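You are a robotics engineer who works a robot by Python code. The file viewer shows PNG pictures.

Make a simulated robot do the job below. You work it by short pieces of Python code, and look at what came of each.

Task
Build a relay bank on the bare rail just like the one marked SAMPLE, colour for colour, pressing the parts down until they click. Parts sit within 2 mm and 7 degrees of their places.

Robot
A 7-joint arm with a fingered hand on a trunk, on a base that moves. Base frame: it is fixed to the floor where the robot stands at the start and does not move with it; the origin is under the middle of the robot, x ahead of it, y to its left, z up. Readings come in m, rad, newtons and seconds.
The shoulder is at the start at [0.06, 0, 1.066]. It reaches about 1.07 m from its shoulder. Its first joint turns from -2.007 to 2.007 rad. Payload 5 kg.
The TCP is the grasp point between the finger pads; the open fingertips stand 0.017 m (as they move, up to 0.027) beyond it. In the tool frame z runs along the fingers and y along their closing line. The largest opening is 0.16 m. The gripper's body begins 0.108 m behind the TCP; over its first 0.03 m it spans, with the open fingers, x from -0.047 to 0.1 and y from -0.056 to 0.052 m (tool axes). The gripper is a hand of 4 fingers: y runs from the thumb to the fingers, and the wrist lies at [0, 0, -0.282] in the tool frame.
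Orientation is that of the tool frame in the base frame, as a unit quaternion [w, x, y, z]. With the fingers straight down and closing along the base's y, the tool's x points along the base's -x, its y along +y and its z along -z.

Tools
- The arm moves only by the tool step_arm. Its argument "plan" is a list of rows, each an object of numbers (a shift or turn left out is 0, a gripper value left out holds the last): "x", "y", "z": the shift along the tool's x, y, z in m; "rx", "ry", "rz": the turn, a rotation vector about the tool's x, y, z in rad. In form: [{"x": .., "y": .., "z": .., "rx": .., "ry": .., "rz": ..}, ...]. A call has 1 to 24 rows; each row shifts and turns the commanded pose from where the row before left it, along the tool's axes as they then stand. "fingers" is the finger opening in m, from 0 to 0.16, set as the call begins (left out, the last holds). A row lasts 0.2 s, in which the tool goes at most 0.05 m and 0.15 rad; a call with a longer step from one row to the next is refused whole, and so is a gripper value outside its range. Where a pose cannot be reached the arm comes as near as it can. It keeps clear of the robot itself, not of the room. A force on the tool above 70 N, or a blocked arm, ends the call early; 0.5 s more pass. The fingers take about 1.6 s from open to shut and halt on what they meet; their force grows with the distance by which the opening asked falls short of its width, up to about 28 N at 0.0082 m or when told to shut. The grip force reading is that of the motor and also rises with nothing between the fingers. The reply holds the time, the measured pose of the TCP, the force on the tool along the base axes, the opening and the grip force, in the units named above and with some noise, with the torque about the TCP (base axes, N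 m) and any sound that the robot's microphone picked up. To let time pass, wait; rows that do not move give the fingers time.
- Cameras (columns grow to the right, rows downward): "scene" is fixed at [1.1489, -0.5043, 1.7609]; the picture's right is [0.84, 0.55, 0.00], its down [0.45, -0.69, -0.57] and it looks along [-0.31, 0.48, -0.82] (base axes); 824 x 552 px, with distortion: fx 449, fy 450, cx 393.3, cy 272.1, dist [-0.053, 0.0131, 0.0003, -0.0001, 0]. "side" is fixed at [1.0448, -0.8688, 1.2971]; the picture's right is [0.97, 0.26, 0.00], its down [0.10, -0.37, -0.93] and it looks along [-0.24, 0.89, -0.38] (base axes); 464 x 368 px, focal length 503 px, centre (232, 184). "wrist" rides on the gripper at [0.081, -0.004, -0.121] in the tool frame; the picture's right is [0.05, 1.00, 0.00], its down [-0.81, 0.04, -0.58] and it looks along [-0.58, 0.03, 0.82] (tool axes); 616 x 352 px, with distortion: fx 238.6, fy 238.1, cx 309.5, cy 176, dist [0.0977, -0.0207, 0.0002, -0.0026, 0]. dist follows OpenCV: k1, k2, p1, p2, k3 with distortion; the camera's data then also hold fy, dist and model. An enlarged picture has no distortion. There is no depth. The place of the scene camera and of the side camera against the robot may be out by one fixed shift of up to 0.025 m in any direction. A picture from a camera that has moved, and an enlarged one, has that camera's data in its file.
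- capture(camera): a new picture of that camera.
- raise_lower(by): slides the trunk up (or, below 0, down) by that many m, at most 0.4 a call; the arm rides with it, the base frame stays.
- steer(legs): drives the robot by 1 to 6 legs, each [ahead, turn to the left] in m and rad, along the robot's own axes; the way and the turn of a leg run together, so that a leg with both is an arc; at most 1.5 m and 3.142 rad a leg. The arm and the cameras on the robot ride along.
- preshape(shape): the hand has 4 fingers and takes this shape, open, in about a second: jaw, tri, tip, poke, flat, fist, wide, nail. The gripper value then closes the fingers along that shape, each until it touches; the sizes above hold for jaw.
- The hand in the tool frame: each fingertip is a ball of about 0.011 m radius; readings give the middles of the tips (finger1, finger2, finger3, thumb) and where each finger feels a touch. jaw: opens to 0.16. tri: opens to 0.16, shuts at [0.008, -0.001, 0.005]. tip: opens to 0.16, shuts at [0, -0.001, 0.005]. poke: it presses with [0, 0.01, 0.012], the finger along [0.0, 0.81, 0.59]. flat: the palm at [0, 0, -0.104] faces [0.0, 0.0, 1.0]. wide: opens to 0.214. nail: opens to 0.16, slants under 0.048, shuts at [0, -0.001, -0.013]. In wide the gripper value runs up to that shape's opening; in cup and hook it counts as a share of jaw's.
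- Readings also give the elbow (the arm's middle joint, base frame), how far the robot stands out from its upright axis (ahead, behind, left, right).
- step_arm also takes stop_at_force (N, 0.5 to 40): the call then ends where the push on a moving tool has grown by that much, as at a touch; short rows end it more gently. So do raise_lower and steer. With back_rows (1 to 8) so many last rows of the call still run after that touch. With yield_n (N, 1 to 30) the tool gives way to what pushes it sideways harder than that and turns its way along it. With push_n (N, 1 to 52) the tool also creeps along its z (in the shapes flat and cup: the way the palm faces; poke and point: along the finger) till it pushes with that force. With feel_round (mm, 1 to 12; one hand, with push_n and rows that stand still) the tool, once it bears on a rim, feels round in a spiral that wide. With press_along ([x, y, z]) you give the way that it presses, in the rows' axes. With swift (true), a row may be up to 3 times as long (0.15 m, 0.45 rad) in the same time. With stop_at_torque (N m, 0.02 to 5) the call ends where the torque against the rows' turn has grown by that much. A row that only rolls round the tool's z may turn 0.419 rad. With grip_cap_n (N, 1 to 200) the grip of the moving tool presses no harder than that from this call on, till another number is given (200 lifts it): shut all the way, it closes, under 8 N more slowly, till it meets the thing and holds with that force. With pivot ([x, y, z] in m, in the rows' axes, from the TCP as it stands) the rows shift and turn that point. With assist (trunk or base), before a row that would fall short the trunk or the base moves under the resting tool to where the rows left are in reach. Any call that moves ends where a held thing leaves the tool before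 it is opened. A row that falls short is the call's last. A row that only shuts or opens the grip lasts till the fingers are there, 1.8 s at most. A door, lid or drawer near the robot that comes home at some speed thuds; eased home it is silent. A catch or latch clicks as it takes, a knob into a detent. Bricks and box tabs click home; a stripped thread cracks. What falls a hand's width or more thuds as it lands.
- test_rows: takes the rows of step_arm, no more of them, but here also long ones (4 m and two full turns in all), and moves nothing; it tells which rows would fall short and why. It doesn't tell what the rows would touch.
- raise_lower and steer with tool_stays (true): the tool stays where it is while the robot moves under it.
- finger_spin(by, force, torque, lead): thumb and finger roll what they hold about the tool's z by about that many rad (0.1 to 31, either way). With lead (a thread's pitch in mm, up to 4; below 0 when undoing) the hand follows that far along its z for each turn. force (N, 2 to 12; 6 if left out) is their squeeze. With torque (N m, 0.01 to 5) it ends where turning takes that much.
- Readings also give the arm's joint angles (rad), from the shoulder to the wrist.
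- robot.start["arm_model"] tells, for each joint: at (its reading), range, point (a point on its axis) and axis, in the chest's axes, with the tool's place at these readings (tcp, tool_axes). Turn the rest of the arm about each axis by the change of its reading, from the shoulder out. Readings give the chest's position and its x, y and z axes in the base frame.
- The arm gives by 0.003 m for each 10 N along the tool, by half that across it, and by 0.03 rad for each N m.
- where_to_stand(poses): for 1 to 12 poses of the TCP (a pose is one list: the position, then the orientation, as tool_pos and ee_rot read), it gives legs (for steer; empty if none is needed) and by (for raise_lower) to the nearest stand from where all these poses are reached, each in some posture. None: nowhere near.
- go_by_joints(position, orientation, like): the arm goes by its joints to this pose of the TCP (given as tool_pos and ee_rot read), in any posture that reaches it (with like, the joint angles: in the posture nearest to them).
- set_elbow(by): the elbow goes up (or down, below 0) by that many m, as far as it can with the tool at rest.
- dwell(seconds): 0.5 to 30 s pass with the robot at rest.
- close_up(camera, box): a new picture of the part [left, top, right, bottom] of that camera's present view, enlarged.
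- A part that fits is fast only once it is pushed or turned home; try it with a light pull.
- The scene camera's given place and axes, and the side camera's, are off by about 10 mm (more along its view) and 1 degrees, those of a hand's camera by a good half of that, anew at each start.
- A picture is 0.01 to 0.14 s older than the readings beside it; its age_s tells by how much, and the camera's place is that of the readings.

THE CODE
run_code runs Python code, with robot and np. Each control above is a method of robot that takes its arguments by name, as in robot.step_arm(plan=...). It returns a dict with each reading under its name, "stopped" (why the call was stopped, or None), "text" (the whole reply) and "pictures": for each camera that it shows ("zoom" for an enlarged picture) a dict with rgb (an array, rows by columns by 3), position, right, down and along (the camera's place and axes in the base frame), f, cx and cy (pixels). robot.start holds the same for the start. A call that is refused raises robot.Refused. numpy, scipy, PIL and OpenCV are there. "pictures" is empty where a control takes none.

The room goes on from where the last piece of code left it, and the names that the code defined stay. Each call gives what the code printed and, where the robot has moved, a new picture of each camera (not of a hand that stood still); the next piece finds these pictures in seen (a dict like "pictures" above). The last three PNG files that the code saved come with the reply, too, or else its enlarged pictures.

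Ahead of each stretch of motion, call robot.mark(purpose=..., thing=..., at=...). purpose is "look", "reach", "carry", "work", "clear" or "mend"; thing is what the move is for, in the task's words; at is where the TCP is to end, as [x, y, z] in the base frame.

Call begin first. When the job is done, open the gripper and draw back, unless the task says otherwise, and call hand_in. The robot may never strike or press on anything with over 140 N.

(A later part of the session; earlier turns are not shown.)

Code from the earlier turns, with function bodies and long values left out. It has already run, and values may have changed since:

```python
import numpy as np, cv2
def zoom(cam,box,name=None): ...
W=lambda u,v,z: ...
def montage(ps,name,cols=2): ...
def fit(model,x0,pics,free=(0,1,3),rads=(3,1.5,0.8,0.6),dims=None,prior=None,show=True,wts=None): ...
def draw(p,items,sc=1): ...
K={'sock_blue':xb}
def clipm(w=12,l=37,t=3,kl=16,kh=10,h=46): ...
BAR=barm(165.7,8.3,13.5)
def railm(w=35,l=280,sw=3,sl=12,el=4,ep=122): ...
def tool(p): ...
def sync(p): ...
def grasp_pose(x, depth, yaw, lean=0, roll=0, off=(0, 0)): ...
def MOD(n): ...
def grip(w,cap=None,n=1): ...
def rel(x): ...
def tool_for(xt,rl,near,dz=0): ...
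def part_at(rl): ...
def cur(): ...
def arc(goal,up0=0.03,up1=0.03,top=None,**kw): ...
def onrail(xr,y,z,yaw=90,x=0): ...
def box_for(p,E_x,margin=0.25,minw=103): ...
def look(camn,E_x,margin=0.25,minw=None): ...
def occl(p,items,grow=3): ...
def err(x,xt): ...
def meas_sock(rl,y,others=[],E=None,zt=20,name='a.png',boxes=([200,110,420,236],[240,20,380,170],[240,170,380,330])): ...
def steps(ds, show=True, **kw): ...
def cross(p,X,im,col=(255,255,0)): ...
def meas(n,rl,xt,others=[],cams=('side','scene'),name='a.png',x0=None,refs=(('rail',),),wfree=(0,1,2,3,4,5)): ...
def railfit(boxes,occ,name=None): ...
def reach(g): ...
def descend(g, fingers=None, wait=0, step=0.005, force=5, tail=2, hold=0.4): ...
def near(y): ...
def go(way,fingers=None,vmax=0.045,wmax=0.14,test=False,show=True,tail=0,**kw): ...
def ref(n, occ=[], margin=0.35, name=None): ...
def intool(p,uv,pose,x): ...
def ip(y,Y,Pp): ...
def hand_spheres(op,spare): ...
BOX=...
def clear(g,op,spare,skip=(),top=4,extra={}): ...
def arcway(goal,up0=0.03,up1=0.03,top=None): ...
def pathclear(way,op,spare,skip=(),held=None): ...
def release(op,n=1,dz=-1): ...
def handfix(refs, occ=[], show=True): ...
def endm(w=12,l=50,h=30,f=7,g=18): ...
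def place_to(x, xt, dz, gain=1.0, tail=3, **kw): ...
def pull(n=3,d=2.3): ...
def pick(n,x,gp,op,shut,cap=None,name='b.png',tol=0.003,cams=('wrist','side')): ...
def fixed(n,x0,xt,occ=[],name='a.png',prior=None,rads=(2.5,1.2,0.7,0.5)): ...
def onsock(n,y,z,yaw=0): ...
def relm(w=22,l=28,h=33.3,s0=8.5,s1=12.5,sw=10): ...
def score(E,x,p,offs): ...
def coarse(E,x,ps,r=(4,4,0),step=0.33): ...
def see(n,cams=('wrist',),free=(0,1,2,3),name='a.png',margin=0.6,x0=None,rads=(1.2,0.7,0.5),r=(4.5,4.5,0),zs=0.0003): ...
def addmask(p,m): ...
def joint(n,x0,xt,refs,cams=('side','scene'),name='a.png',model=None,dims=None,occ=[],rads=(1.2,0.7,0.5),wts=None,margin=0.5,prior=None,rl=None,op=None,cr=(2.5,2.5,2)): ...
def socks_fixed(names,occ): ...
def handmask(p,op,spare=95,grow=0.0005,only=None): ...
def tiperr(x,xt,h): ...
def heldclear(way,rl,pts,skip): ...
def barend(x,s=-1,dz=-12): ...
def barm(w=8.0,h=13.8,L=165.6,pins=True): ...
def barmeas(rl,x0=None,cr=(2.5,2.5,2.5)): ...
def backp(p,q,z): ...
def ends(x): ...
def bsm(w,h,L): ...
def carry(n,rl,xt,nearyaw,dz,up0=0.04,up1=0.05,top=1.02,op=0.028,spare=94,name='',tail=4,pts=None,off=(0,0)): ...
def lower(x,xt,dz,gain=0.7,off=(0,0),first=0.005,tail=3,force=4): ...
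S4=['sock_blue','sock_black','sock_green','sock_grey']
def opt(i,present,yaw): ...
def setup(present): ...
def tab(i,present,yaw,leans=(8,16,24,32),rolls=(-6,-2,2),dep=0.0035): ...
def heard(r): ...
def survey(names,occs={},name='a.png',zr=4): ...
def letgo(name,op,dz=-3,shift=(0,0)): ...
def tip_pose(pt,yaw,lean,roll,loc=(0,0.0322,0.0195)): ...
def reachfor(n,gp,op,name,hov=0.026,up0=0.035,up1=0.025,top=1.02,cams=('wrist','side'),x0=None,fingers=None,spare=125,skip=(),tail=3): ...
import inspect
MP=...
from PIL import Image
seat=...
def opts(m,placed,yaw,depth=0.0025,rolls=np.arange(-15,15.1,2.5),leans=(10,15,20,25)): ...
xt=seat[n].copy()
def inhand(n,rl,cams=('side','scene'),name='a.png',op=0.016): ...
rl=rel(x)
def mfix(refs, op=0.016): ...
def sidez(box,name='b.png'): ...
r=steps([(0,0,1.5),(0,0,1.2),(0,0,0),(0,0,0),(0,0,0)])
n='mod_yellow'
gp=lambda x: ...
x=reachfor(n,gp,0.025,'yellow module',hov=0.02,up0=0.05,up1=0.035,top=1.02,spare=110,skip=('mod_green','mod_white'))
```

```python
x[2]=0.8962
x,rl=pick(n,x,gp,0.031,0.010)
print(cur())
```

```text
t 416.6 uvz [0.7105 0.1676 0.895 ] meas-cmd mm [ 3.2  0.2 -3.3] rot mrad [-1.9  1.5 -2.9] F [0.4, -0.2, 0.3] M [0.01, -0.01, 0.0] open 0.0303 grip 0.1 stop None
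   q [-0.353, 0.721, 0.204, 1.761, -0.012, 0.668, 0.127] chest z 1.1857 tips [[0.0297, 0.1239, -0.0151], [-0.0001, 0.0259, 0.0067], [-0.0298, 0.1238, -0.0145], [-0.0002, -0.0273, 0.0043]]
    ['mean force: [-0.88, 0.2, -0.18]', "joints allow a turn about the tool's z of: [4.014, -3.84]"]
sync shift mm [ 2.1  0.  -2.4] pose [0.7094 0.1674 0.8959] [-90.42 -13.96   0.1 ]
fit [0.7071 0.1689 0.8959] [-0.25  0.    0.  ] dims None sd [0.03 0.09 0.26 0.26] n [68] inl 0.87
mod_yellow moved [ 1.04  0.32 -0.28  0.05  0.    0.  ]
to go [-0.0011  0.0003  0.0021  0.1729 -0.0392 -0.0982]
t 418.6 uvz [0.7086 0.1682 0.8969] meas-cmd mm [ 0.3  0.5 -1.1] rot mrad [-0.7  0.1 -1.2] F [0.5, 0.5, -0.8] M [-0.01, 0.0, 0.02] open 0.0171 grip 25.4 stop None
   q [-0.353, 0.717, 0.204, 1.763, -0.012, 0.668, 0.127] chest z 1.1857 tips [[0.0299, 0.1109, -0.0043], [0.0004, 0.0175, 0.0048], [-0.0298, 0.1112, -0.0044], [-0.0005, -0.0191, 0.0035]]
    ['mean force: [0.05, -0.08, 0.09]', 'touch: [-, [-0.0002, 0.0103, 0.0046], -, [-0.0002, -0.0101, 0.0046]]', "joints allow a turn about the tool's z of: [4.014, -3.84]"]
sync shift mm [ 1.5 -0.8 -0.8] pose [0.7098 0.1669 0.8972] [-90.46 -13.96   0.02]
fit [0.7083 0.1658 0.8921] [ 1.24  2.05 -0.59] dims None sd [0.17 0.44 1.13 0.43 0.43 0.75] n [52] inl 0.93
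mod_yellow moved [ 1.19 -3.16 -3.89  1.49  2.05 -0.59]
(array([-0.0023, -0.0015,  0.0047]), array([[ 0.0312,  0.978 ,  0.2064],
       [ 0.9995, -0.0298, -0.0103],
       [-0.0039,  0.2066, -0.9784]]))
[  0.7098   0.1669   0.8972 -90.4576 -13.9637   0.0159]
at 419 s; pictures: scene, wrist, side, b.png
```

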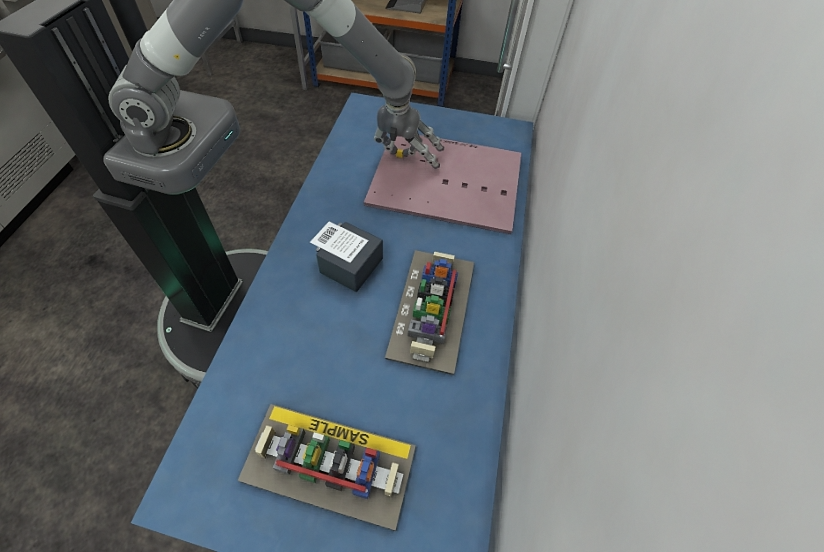

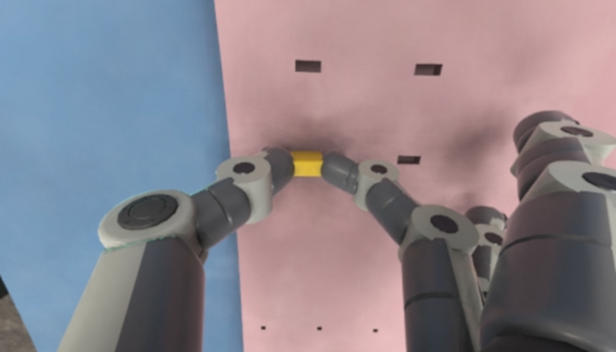

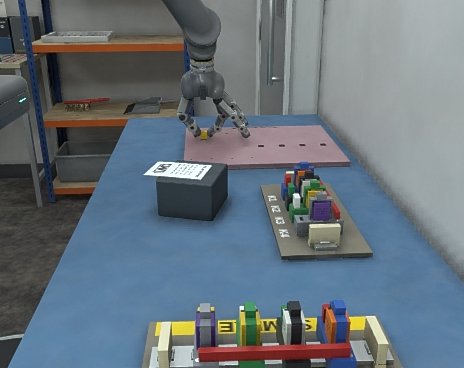

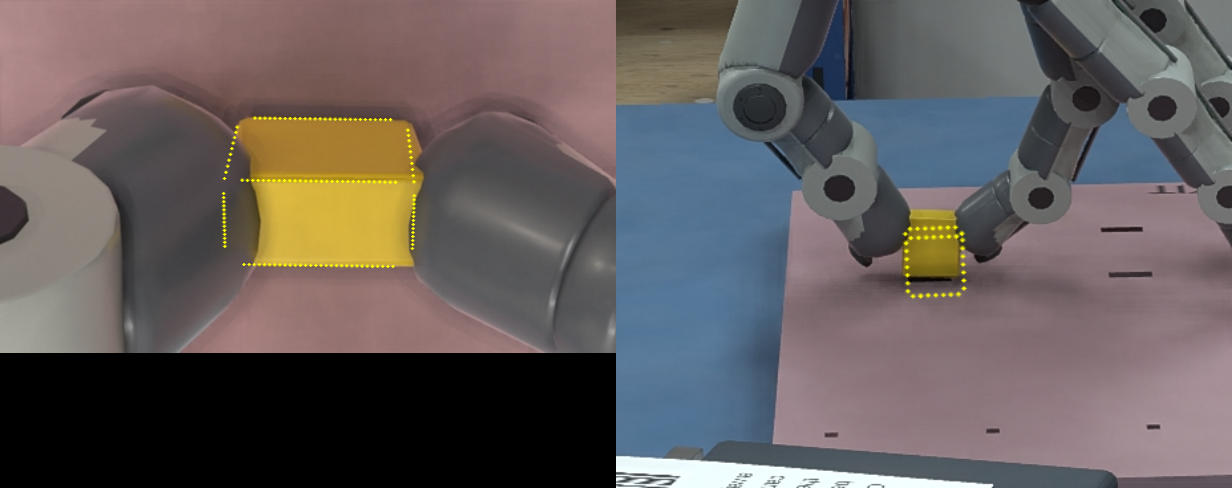

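```python
E=MOD(n);f0=robot.capture(camera='wrist')['pictures']['wrist'];sync(f0)
x0=part_at((np.array([0.0007,-0.001,0.0002]),np.array([[ 0.0188,0.969,0.2463],[0.9996,-0.0228,0.0135],[0.0187,0.246,-0.9691]])));print(x0)
ps=[zoom('wrist',box_for(f0,[(E,x0)],0.5))]+[look(c,[(E,x0)],0.5) for c in ('side','scene')]
pm=[addmask(q,handmask(q,0.016,grow=-0.002)) for q in ps]
x=fit(E,x0,pm,free=(0,1,2,3,4,5),rads=(0.9,0.6,0.4),wts=[1,0.6,0.6],prior={0:(x0[0],0.0004),2:(0.8972,0.0005),3:(x0[3],1),4:(x0[4],2),5:(x0[5],1)})
print(err(x,x0),rel(x))
montage([draw(ps[0],[(E,x0)]),draw(ps[0],[(E,x)]),draw(ps[1],[(E,x)]),draw(ps[2],[(E,x)])],'a.png')
```

```text
sync shift mm [0. 0. 0.] pose [0.7098 0.1669 0.8972] [-90.46 -13.96   0.02]
[ 0.7088  0.1676  0.8972  0.8524 -0.29    0.7913]
fit [0.7089 0.1681 0.8977] [ 0.8  -0.14  0.05] dims None sd [0.11 0.09 0.23 0.25 0.15 0.39] n [49, 12, 11] inl 0.88
[ 0.1   0.46  0.53 -0.05  0.15 -0.74] (array([ 0.0013, -0.0009, -0.0002]), array([[ 0.0211,  0.9696,  0.2437],
       [ 0.9998, -0.0219,  0.0006],
       [ 0.0059,  0.2436, -0.9698]]))
at 419 s; pictures: a.png
```

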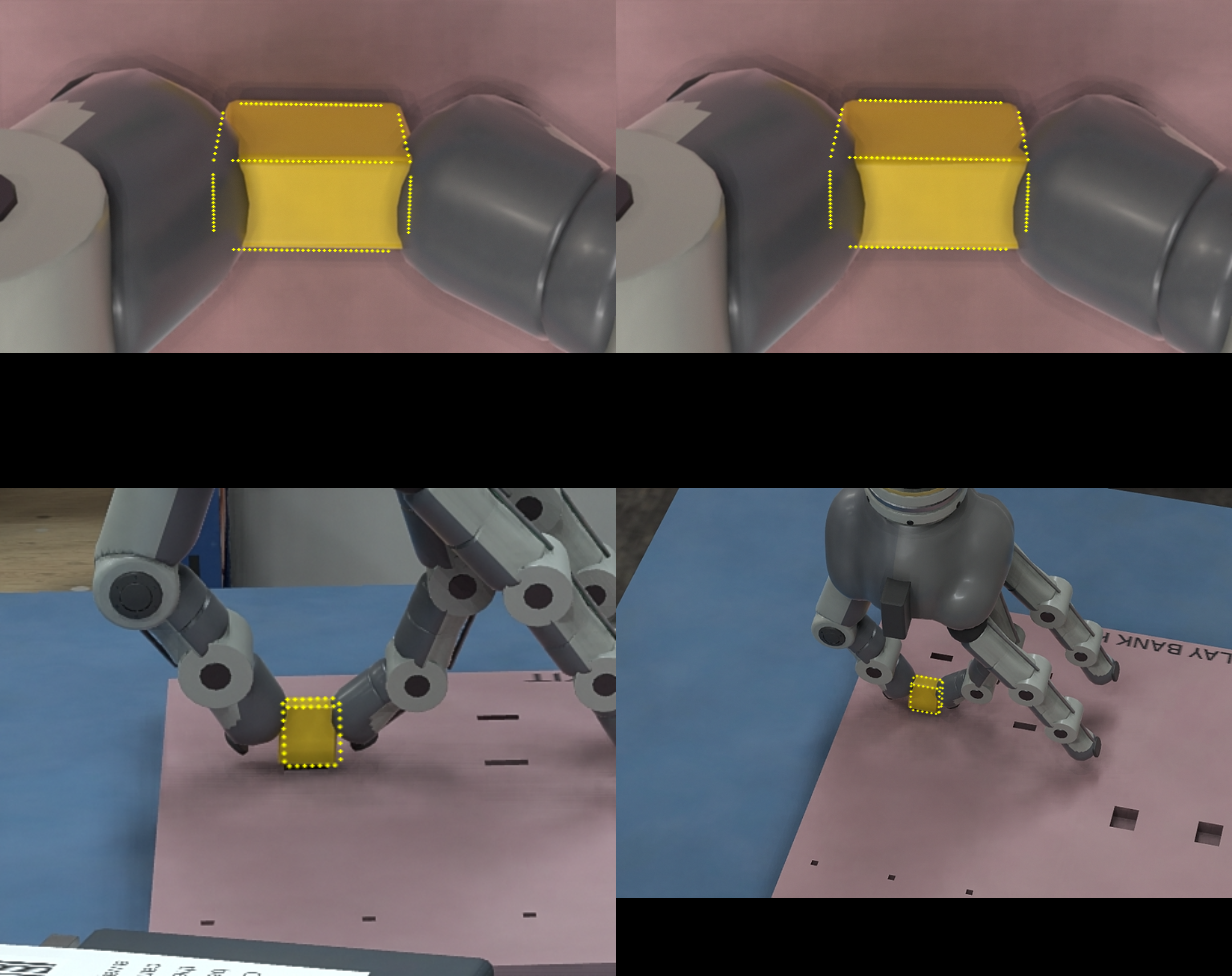

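```python
rl=rel(x);xt=seat[n].copy();xt[3]-=180
g=tool_for(xt,rl,-180,0);print(g,clear(g,0.018,94,skip=(n,)))
r=carry(n,rl,xt,-180,0.016,up0=0.05,up1=0.05,top=1.015,op=0.018,name='yellow module',pts=MP,off=(-0.002,0))
xp=mfix(S4[1:])
```

```text
[   0.8669   -0.3842    0.9203 -181.517   -14.1055   -0.035 ] [(-1.9, 'mod_white', 't'), (3.6, 'clip_green', 't'), (5.1, 'sock_grey', 'f2n'), (7.0, 'end2', 'f2')]
goal [   0.8649   -0.3842    0.9363 -181.517   -14.1055   -0.035 ] [(7.7, 'foam', 'f3'), (8.8, 'clip_grey', 't'), (9.2, 'clip_green', 't'), (9.7, 'rel_purple', 't'), (18.5, 'table', 'f3')] [(9.5, 'sock_grey'), (10.2, 'clip_grey'), (14.8, 'rel_purple'), (30.2, 'mod_white'), (30.8, 'sock_green')] [0.5582, 0.5453, 0.6473, 0.6434]
every row is in reach
fingertips at the last pose, as now be
t 422.9 uvz [ 0.8648 -0.3827  0.9374] meas-cmd mm [-0.1  1.5  1.1] rot mrad [-4.1 -6.1  1.9] F [0.6, 0.4, -0.6] M [-0.05, 0.05, -0.01] open 0.0169 grip 24.0 stop None
   q [0.134, 0.829, -0.276, 1.433, 0.232, 0.82, 0.688] chest z 1.1857 tips [[0.0295, 0.0978, 0.0043], [-0.0002, 0.017, 0.0061], [-0.0298, 0.0951, 0.0039], [-0.0005, -0.0191, 0.0035]]
    ['mean force: [-0.24, 0.07, -0.2]', 'touch: [-, [-0.0004, 0.0095, 0.0051], -, [-0.0001, -0.0102, 0.0046]]', "joints allow a turn about the tool's z of: [2.967, -4.363]"]
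sync shift mm [-1.5  0.  -0.6] pose [ 0.8634 -0.3842  0.9357] [-181.28  -14.44   -0.3 ]
fit [ 0.897  -0.3346  0.8968] [-0.04  0.    0.  ] dims None sd [0.04 0.03 0.13 0.04] n [88, 116, 97] inl 0.84
by readings [-3.46  0.09 15.5   0.17 -0.26 -0.33] against sockets [-2.45  1.25 17.42  0.22 -0.26 -0.33] tip [-2.29  1.12 17.42]
at 423 s; pictures: scene, wrist, side, a.png
```

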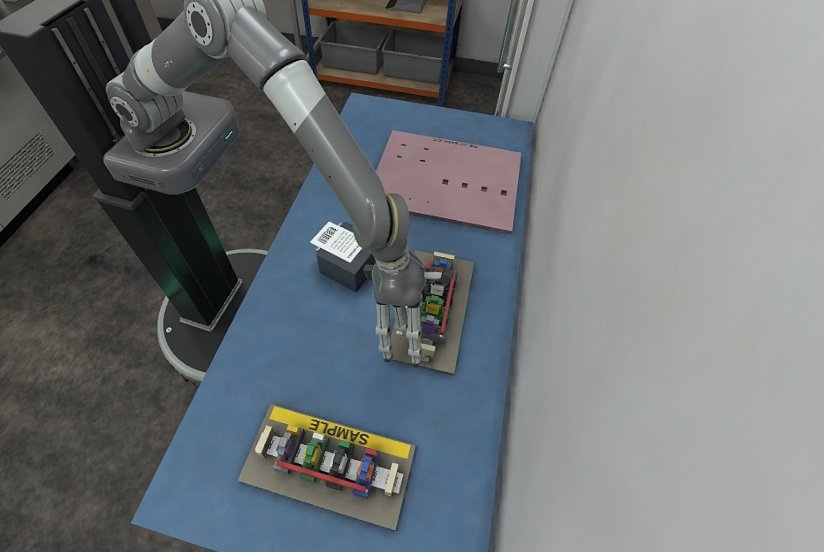

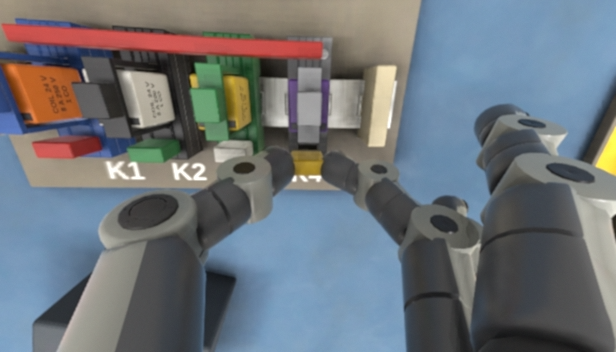

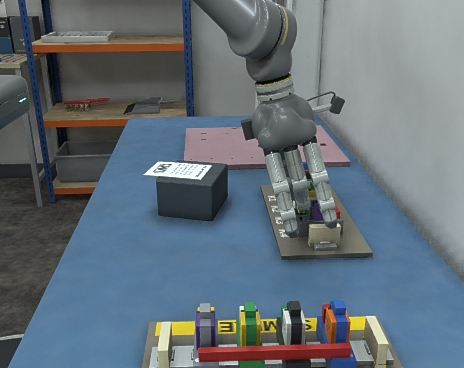

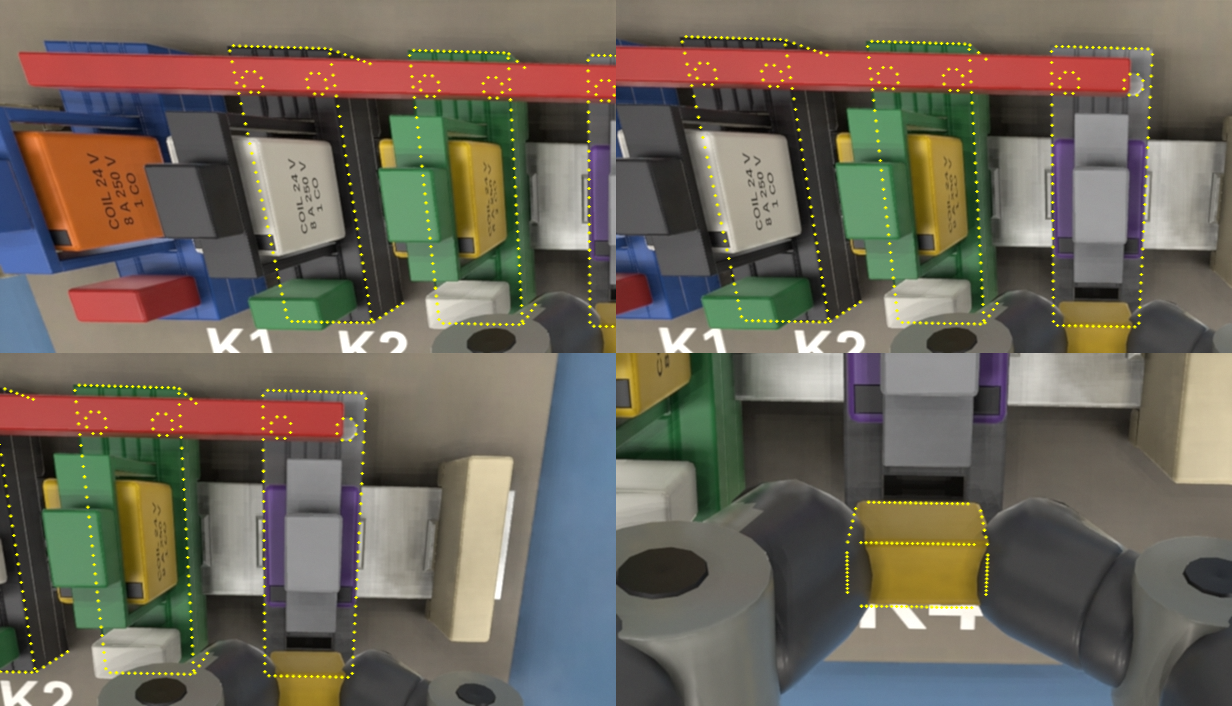

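```python
g=tool_for(xt,rel(xp),-180,0.0085);a=cur();mid=g.copy();mid[2]=a[2]-0.003
r=go([mid,g],vmax=0.004,wmax=0.03,tail=3,stop_at_force=4)
xp=mfix(S4[1:])
sidez([290,206,318,228])
```

```text
t 424.5 uvz [ 0.8667 -0.3857  0.928 ] meas-cmd mm [ 0.8 -0.3  1.2] rot mrad [-0.1  8.8  1.4] F [-0.5, -0.2, -0.1] M [0.0, 0.0, -0.02] open 0.0169 grip 23.6 stop None
   q [0.14, 0.857, -0.274, 1.403, 0.229, 0.838, 0.686] chest z 1.1857 tips [[0.0295, 0.0978, 0.0043], [-0.0002, 0.017, 0.0061], [-0.0298, 0.0951, 0.0039], [-0.0005, -0.0191, 0.0035]]
    ['mean force: [-0.35, -0.33, 0.22]', 'touch: [-, [0.0012, 0.0099, 0.0052], -, [-0.0002, -0.0099, 0.0037]]', "joints allow a turn about the tool's z of: [2.967, -4.363]"]
sync shift mm [ 1.3 -0.1  1.5] pose [ 0.8672 -0.3855  0.9283] [-181.41  -13.79    0.1 ]
fit [ 0.8979 -0.334   0.8979] [-0.08  0.    0.  ] dims None sd [0.03 0.03 0.12 0.03] n [82, 106, 88] inl 0.88
by readings [ 0.33 -1.3   8.02  0.14  0.13  0.31] against sockets [ 0.51 -0.75  8.9   0.22  0.13  0.31] tip [ 0.35 -0.69  8.9 ]
at 425 s; pictures: scene, wrist, side, a.png, b.png
```

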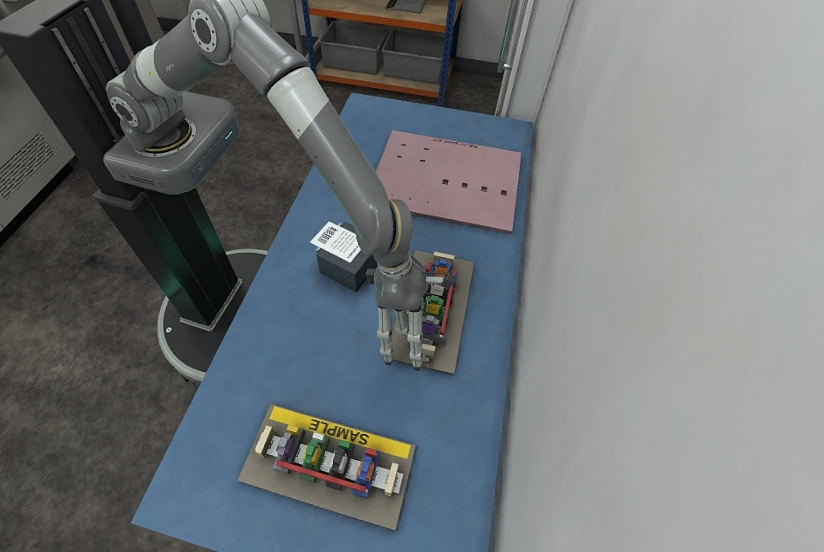

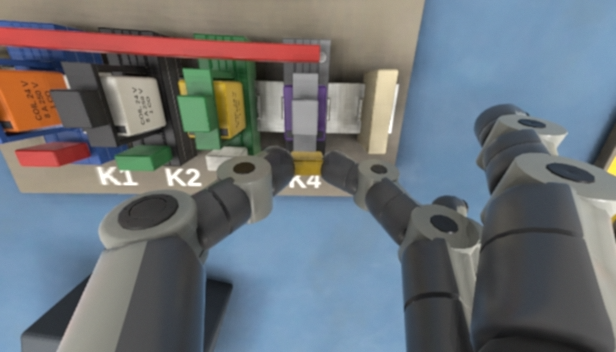

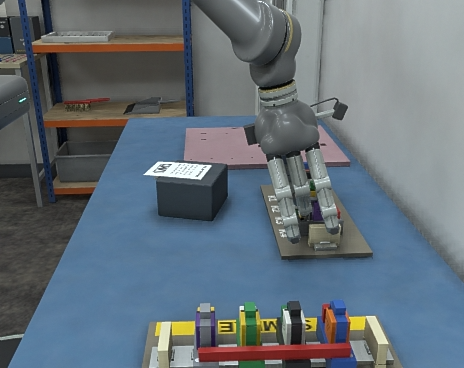

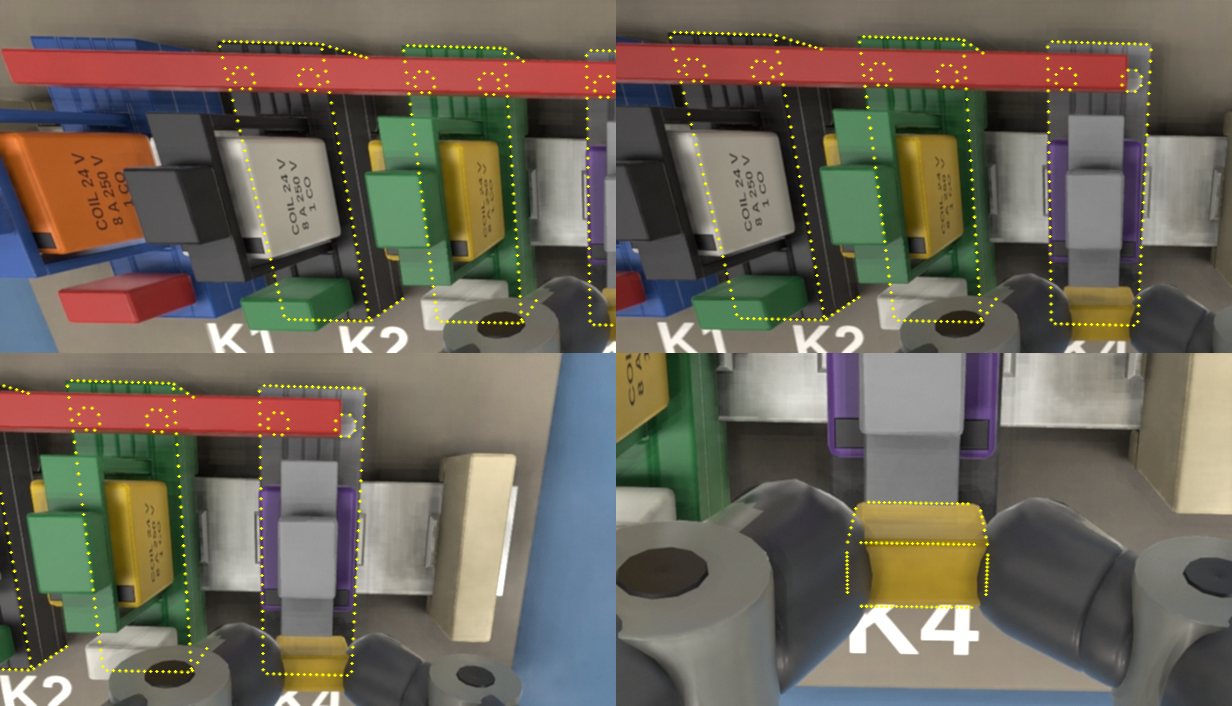

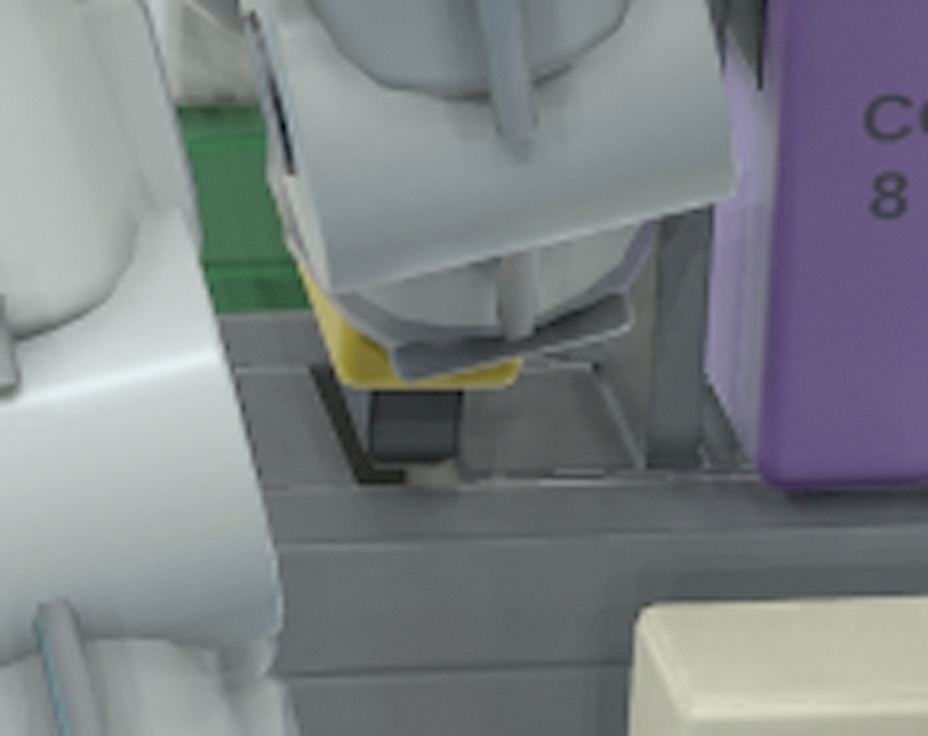

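```python
robot.mark(purpose='work',thing='yellow module',at=list(W(*tool_for(xt,rl,-180,0)[:3])))
r=steps([(-0.1,0.7,-0.6),(0,0,-0.9),(0,0,-1.3),(0,0,-2)]+[(0,0,-2.1)]*6,stop_at_force=14);print(heard(r))
xp=mfix(S4[1:])
sidez([290,206,318,228])
```

```text
t 427.1 uvz [ 0.8672 -0.3843  0.9207] meas-cmd mm [0.1 0.5 9.8] rot mrad [-2.2  0.6 -2.1] F [-1.8, -0.4, 3.7] M [-0.03, 0.01, 0.01] open 0.0175 grip 24.9 stop stopped in row 10: the force on the tool changed by as much as was asked; the commanded pose now lies on the row's line, as far along as the tool got
   q [0.141, 0.869, -0.271, 1.401, 0.236, 0.826, 0.686] chest z 1.1855 tips [[0.0295, 0.0978, 0.0043], [0.0002, 0.0165, 0.0054], [-0.0298, 0.0951, 0.0039], [-0.0005, -0.0191, 0.0035]]
    ['touch: [-, [0.0006, 0.0101, 0.005], -, [-0.0001, -0.0101, 0.0034]]', "joints allow a turn about the tool's z of: [2.967, -4.363]", 'heard: snap', "stopped in row 10: the force on the tool changed by as much as was asked; the commanded pose now lies on the row's line, as far along as the tool got"]
['heard: snap']
sync shift mm [-0.4  0.5  0.1] pose [ 0.8668 -0.3838  0.9208] [-181.41  -13.77    0.01]
fit [ 0.8968 -0.3329  0.898 ] [-0.11  0.    0.  ] dims None sd [0.03 0.04 0.12 0.03] n [85, 99, 78] inl 0.89
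by readings [-0.1   0.45  0.53  0.11  0.05  0.33] against sockets [ 1.09 -0.12  1.32  0.23  0.05  0.33] tip [ 0.93 -0.09  1.32]
at 427 s; pictures: scene, wrist, side, a.png, b.png
```

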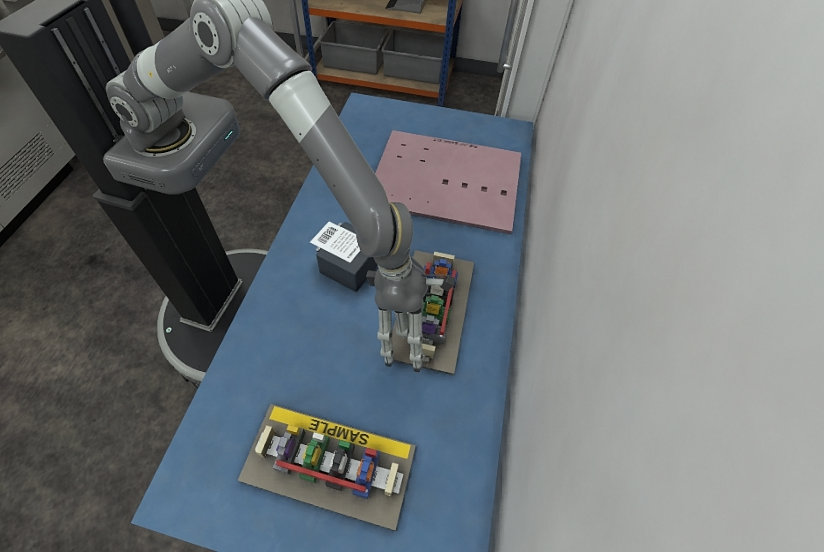

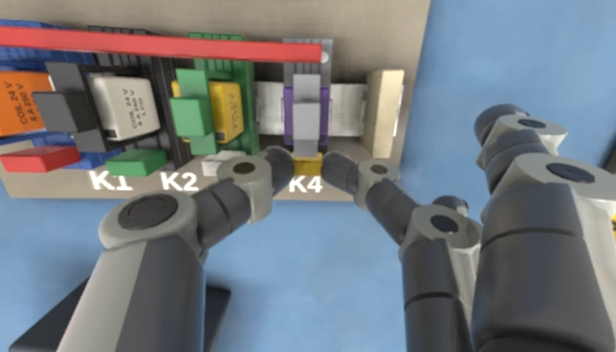

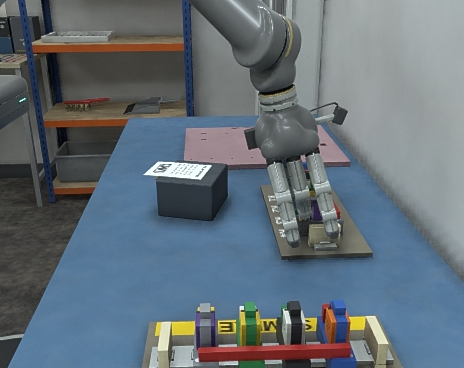

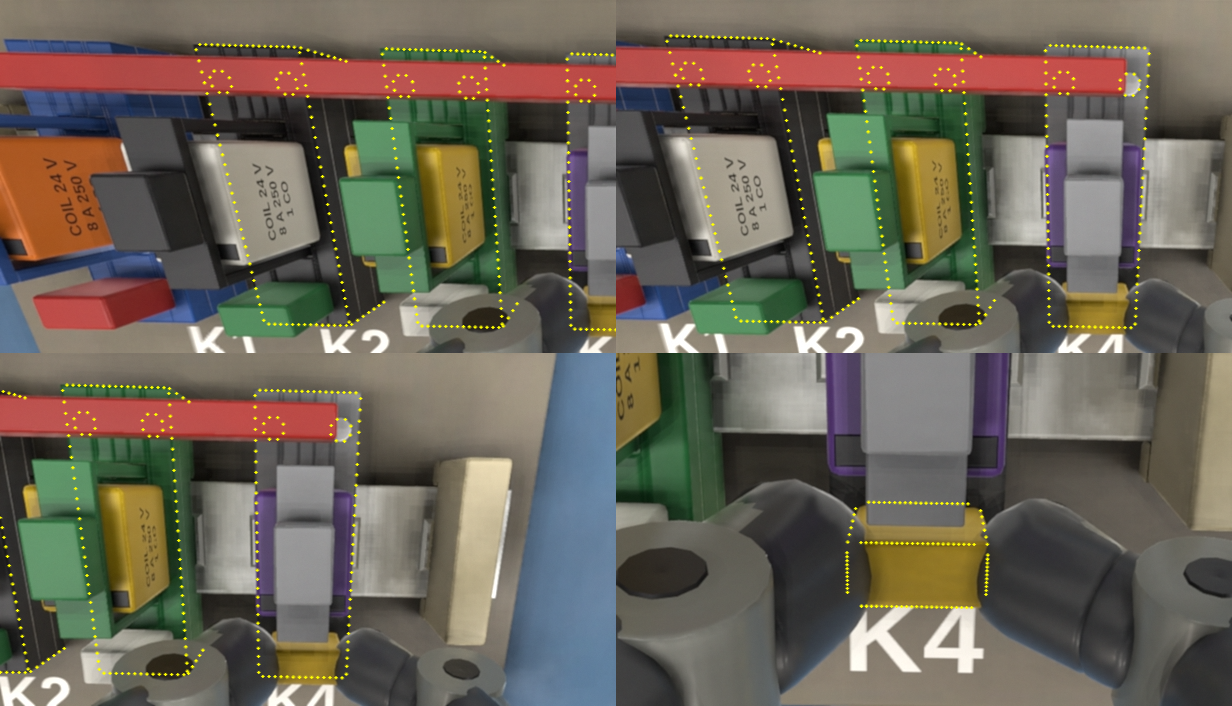

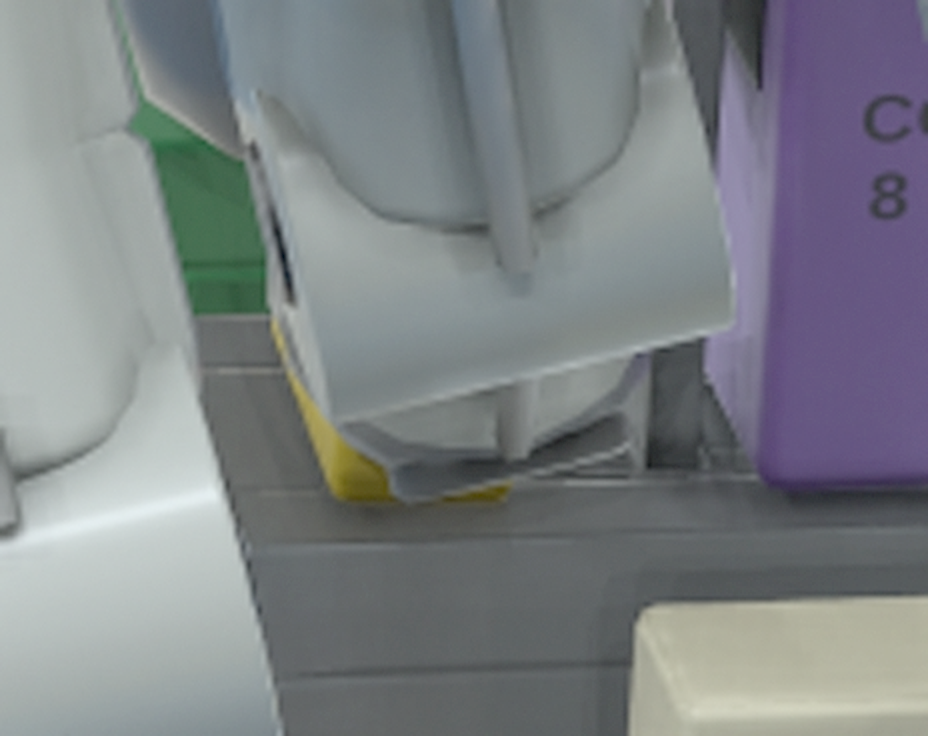

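```python
r=steps([(0,0,1.5),(0,0,1.3),(0,0,0),(0,0,0),(0,0,0)]);print(heard(r))
K[n]=xt.copy()
sidez([290,206,318,228])
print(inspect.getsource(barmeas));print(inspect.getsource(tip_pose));print(BOX['bar'])
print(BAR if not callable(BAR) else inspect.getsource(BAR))
```

```text
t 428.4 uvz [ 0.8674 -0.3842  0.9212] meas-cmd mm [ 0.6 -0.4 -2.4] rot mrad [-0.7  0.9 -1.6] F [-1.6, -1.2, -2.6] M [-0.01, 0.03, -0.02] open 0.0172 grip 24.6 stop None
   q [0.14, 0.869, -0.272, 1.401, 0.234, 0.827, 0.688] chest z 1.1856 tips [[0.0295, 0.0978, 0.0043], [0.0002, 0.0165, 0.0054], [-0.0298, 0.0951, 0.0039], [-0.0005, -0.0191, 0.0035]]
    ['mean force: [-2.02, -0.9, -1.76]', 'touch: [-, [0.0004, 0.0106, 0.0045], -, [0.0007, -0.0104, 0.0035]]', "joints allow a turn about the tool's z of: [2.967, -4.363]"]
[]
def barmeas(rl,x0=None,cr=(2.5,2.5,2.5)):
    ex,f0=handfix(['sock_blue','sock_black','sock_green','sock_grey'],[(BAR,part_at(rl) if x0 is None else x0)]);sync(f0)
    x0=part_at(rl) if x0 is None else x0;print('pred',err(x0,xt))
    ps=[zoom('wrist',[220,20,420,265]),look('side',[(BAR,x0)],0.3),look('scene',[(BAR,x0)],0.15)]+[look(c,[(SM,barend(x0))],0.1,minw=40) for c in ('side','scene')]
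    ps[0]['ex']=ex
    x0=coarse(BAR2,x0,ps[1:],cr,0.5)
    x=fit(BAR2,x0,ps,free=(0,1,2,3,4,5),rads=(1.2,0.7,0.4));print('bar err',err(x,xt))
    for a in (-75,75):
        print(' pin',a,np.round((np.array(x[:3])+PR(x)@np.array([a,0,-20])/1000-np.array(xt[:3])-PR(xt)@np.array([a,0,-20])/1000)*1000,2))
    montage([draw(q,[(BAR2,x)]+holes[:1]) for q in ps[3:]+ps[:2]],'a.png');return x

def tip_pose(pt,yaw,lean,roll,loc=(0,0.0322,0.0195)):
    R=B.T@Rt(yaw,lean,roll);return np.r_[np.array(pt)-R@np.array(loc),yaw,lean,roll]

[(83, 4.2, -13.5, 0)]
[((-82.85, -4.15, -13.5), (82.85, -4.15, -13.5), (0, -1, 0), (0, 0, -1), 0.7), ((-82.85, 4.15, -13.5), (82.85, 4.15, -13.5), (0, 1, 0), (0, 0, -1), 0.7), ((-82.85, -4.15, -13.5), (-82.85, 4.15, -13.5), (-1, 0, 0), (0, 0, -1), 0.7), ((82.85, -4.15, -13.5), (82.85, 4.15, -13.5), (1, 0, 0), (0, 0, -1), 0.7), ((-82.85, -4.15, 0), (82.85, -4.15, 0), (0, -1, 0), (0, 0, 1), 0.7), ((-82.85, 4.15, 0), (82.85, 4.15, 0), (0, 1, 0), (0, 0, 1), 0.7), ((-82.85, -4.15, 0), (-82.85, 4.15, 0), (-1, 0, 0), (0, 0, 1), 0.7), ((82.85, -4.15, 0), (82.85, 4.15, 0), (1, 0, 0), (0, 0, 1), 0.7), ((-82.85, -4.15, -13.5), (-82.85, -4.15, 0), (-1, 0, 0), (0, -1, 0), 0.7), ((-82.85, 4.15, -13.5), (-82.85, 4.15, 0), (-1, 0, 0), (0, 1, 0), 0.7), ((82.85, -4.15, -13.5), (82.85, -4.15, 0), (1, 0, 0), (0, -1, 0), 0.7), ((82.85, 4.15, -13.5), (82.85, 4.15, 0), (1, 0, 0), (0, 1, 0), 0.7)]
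at 428 s; pictures: scene, wrist, side, b.png
```

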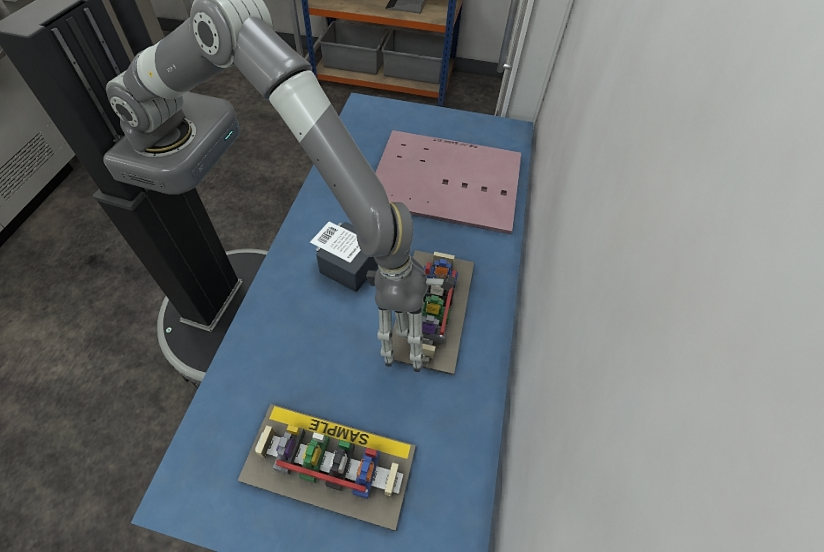

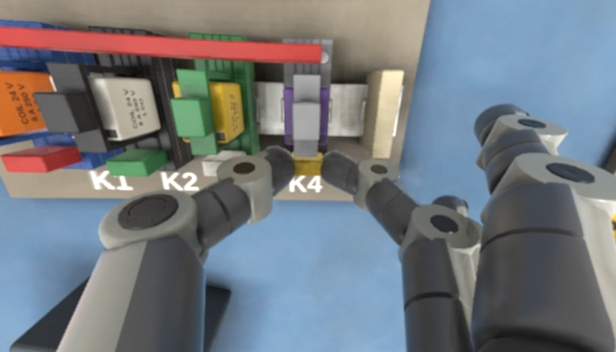

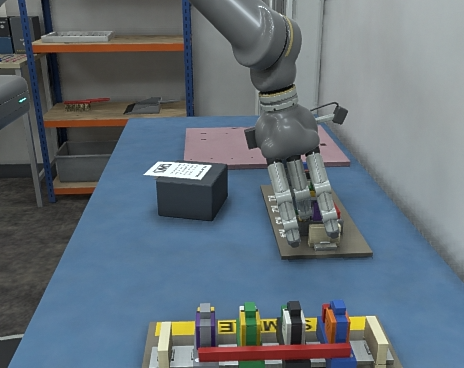

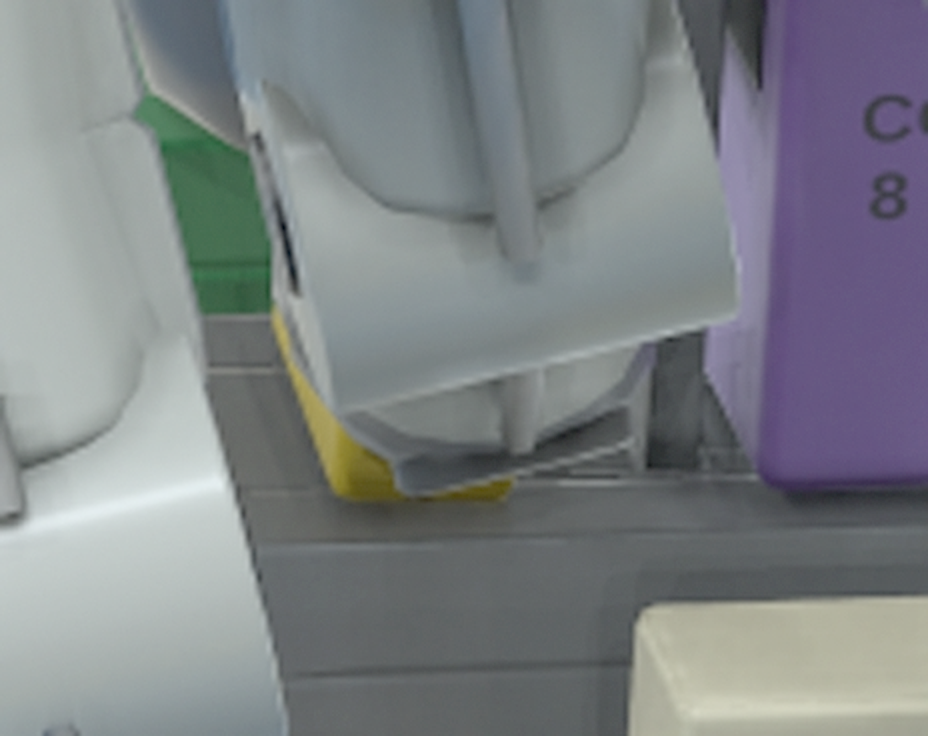

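```python
letgo('yellow module',0.0245,dz=-1.3,shift=(-0.5,-1.0))
c=cur();g1=c.copy();g1[2]+=0.05;g2=c.copy();g2[2]+=0.135;g2[0]-=0.025;g2[1]+=0.03;g2[4]=-8
print(pathclear([g1,g2],0.025,110,skip=('mod_yellow','mod_white')),go([g1,g2],test=True)[:40])
robot.mark(purpose='clear',thing='yellow module',at=list(W(*g2[:3])))
r=go([g1,g2],tail=2);print(heard(r))
res=survey(['mod_white','mod_yellow'],occs={'mod_white':['mod_yellow']},name='c.png')
```

```text
relaxed [] [-1.2, -1.3, -1.0]
release [] [-0.9, 0.6, 0.7] 0.021
sync shift mm [ 1.4  0.  -1.4] pose [ 0.8677 -0.3848  0.9209] [-181.34  -13.89    0.11]
[(3.3, 'clip_green', 't'), (7.4, 'rel_yellow', 't'), (8.8, 'rel_purple', 't'), (9.2, 'clip_grey', 't'), (98.2, 'clip_black', 'tn')] every row is in reach
fingertips at the 
t 431.3 uvz [ 0.8433 -0.3583  1.0576] meas-cmd mm [ 0.6 -3.5  1.7] rot mrad [-0.9  1.5 -8.5] F [1.0, -0.4, -0.1] M [0.02, 0.0, 0.01] open 0.0238 grip 0.0 stop None
   q [0.038, 0.686, -0.372, 1.351, -0.002, 1.215, 0.714] chest z 1.1857 tips [[0.0302, 0.1247, -0.0151], [0.0007, 0.0233, 0.0063], [-0.0297, 0.1243, -0.0131], [-0.001, -0.0251, 0.0043]]
    ['mean force: [-0.15, -0.02, -0.04]', "joints allow a turn about the tool's z of: [3.491, -4.189]"]
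[]
mod_white [-0.18 -1.19  0.32 -0.28  1.36 -0.09]
mod_yellow [ 1.15 -0.72  0.29 -0.75  0.66  2.68]
at 431 s; pictures: scene, wrist, side, c.png
```

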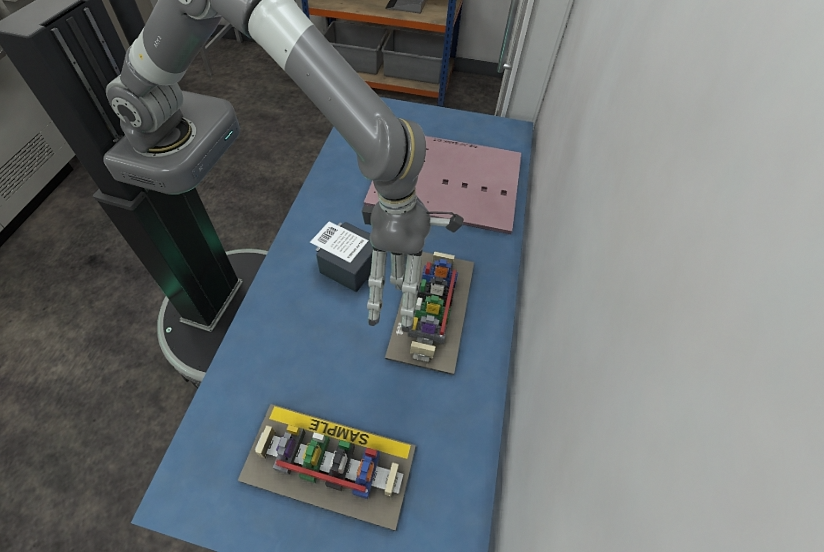

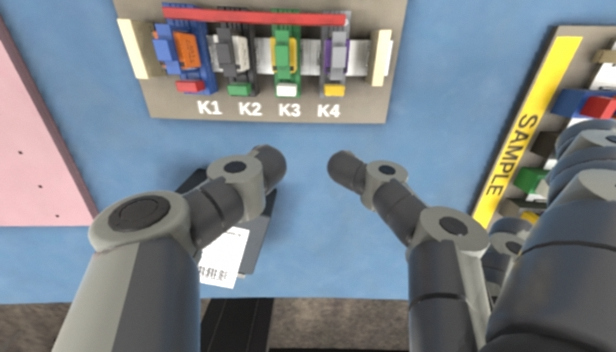

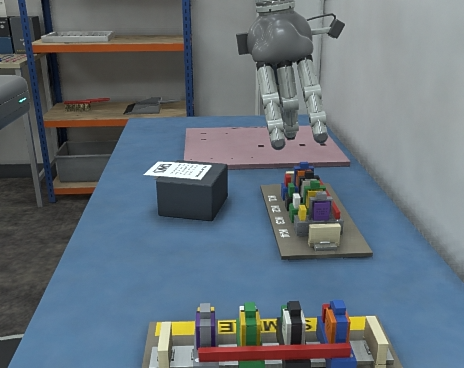

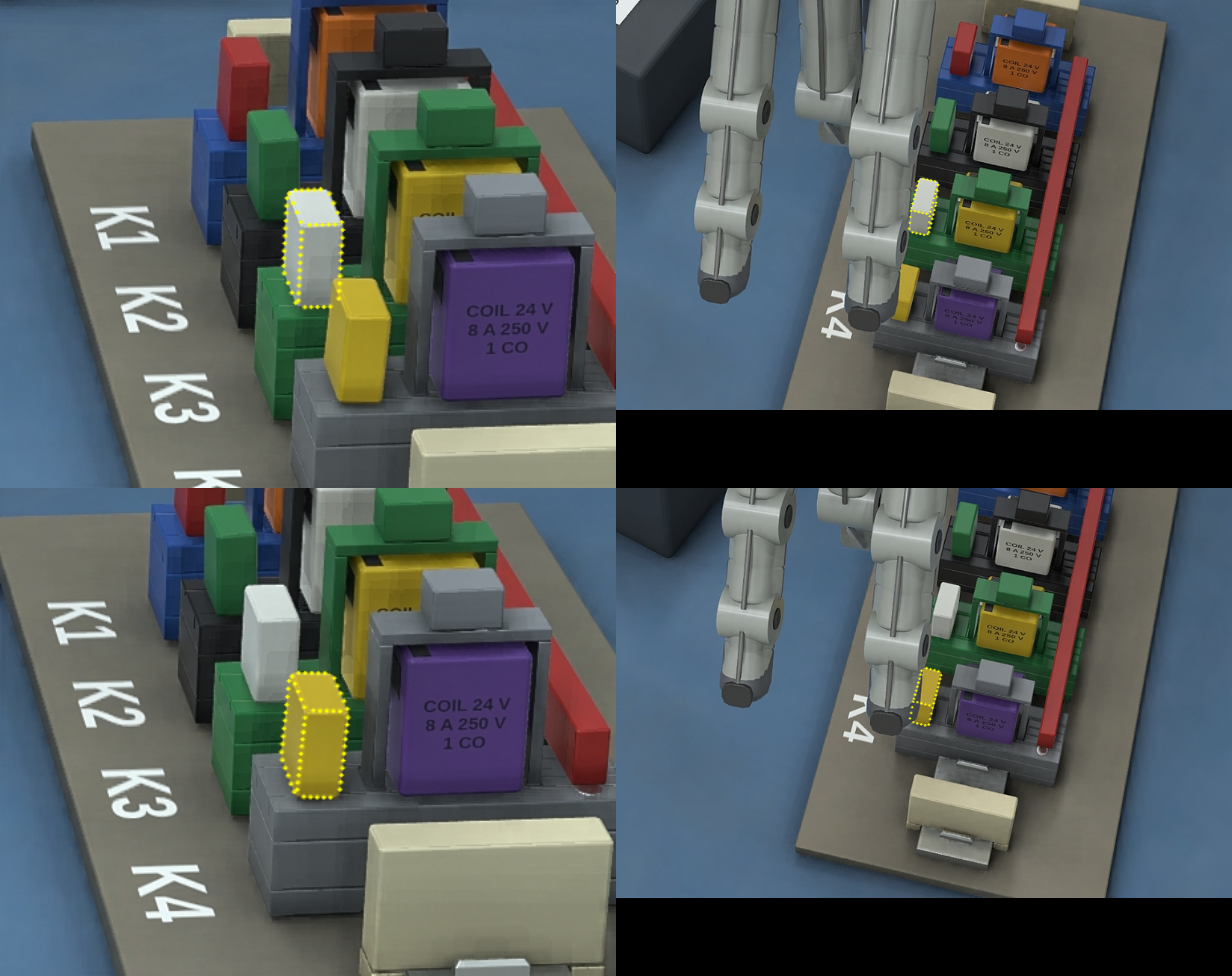

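```python
a=zoom('scene',[235,400,425,535]);b=zoom('scene',[375,245,485,380]);c=zoom('side',[140,290,400,368]);d=zoom('wrist',[110,0,410,125])
montage([a['rgb'],b['rgb'],c['rgb'],d['rgb']],'a.png')
e=zoom('side',[322,203,350,227]);f=zoom('side',[190,335,230,368]);g=zoom('side',[325,335,365,368]);h=zoom('side',[235,335,315,368])
def gam(p,k=0.6): return (255*(p['rgb']/255.)**k).astype('uint8')
montage([gam(q) for q in (e,f,g,h)],'b.png')
res=survey(['bar'],name='c.png')
```

```text
bar [ 0.09  0.43 -0.18 -0.01 -0.04 -1.32]
at 431 s; pictures: a.png, b.png, c.png
```

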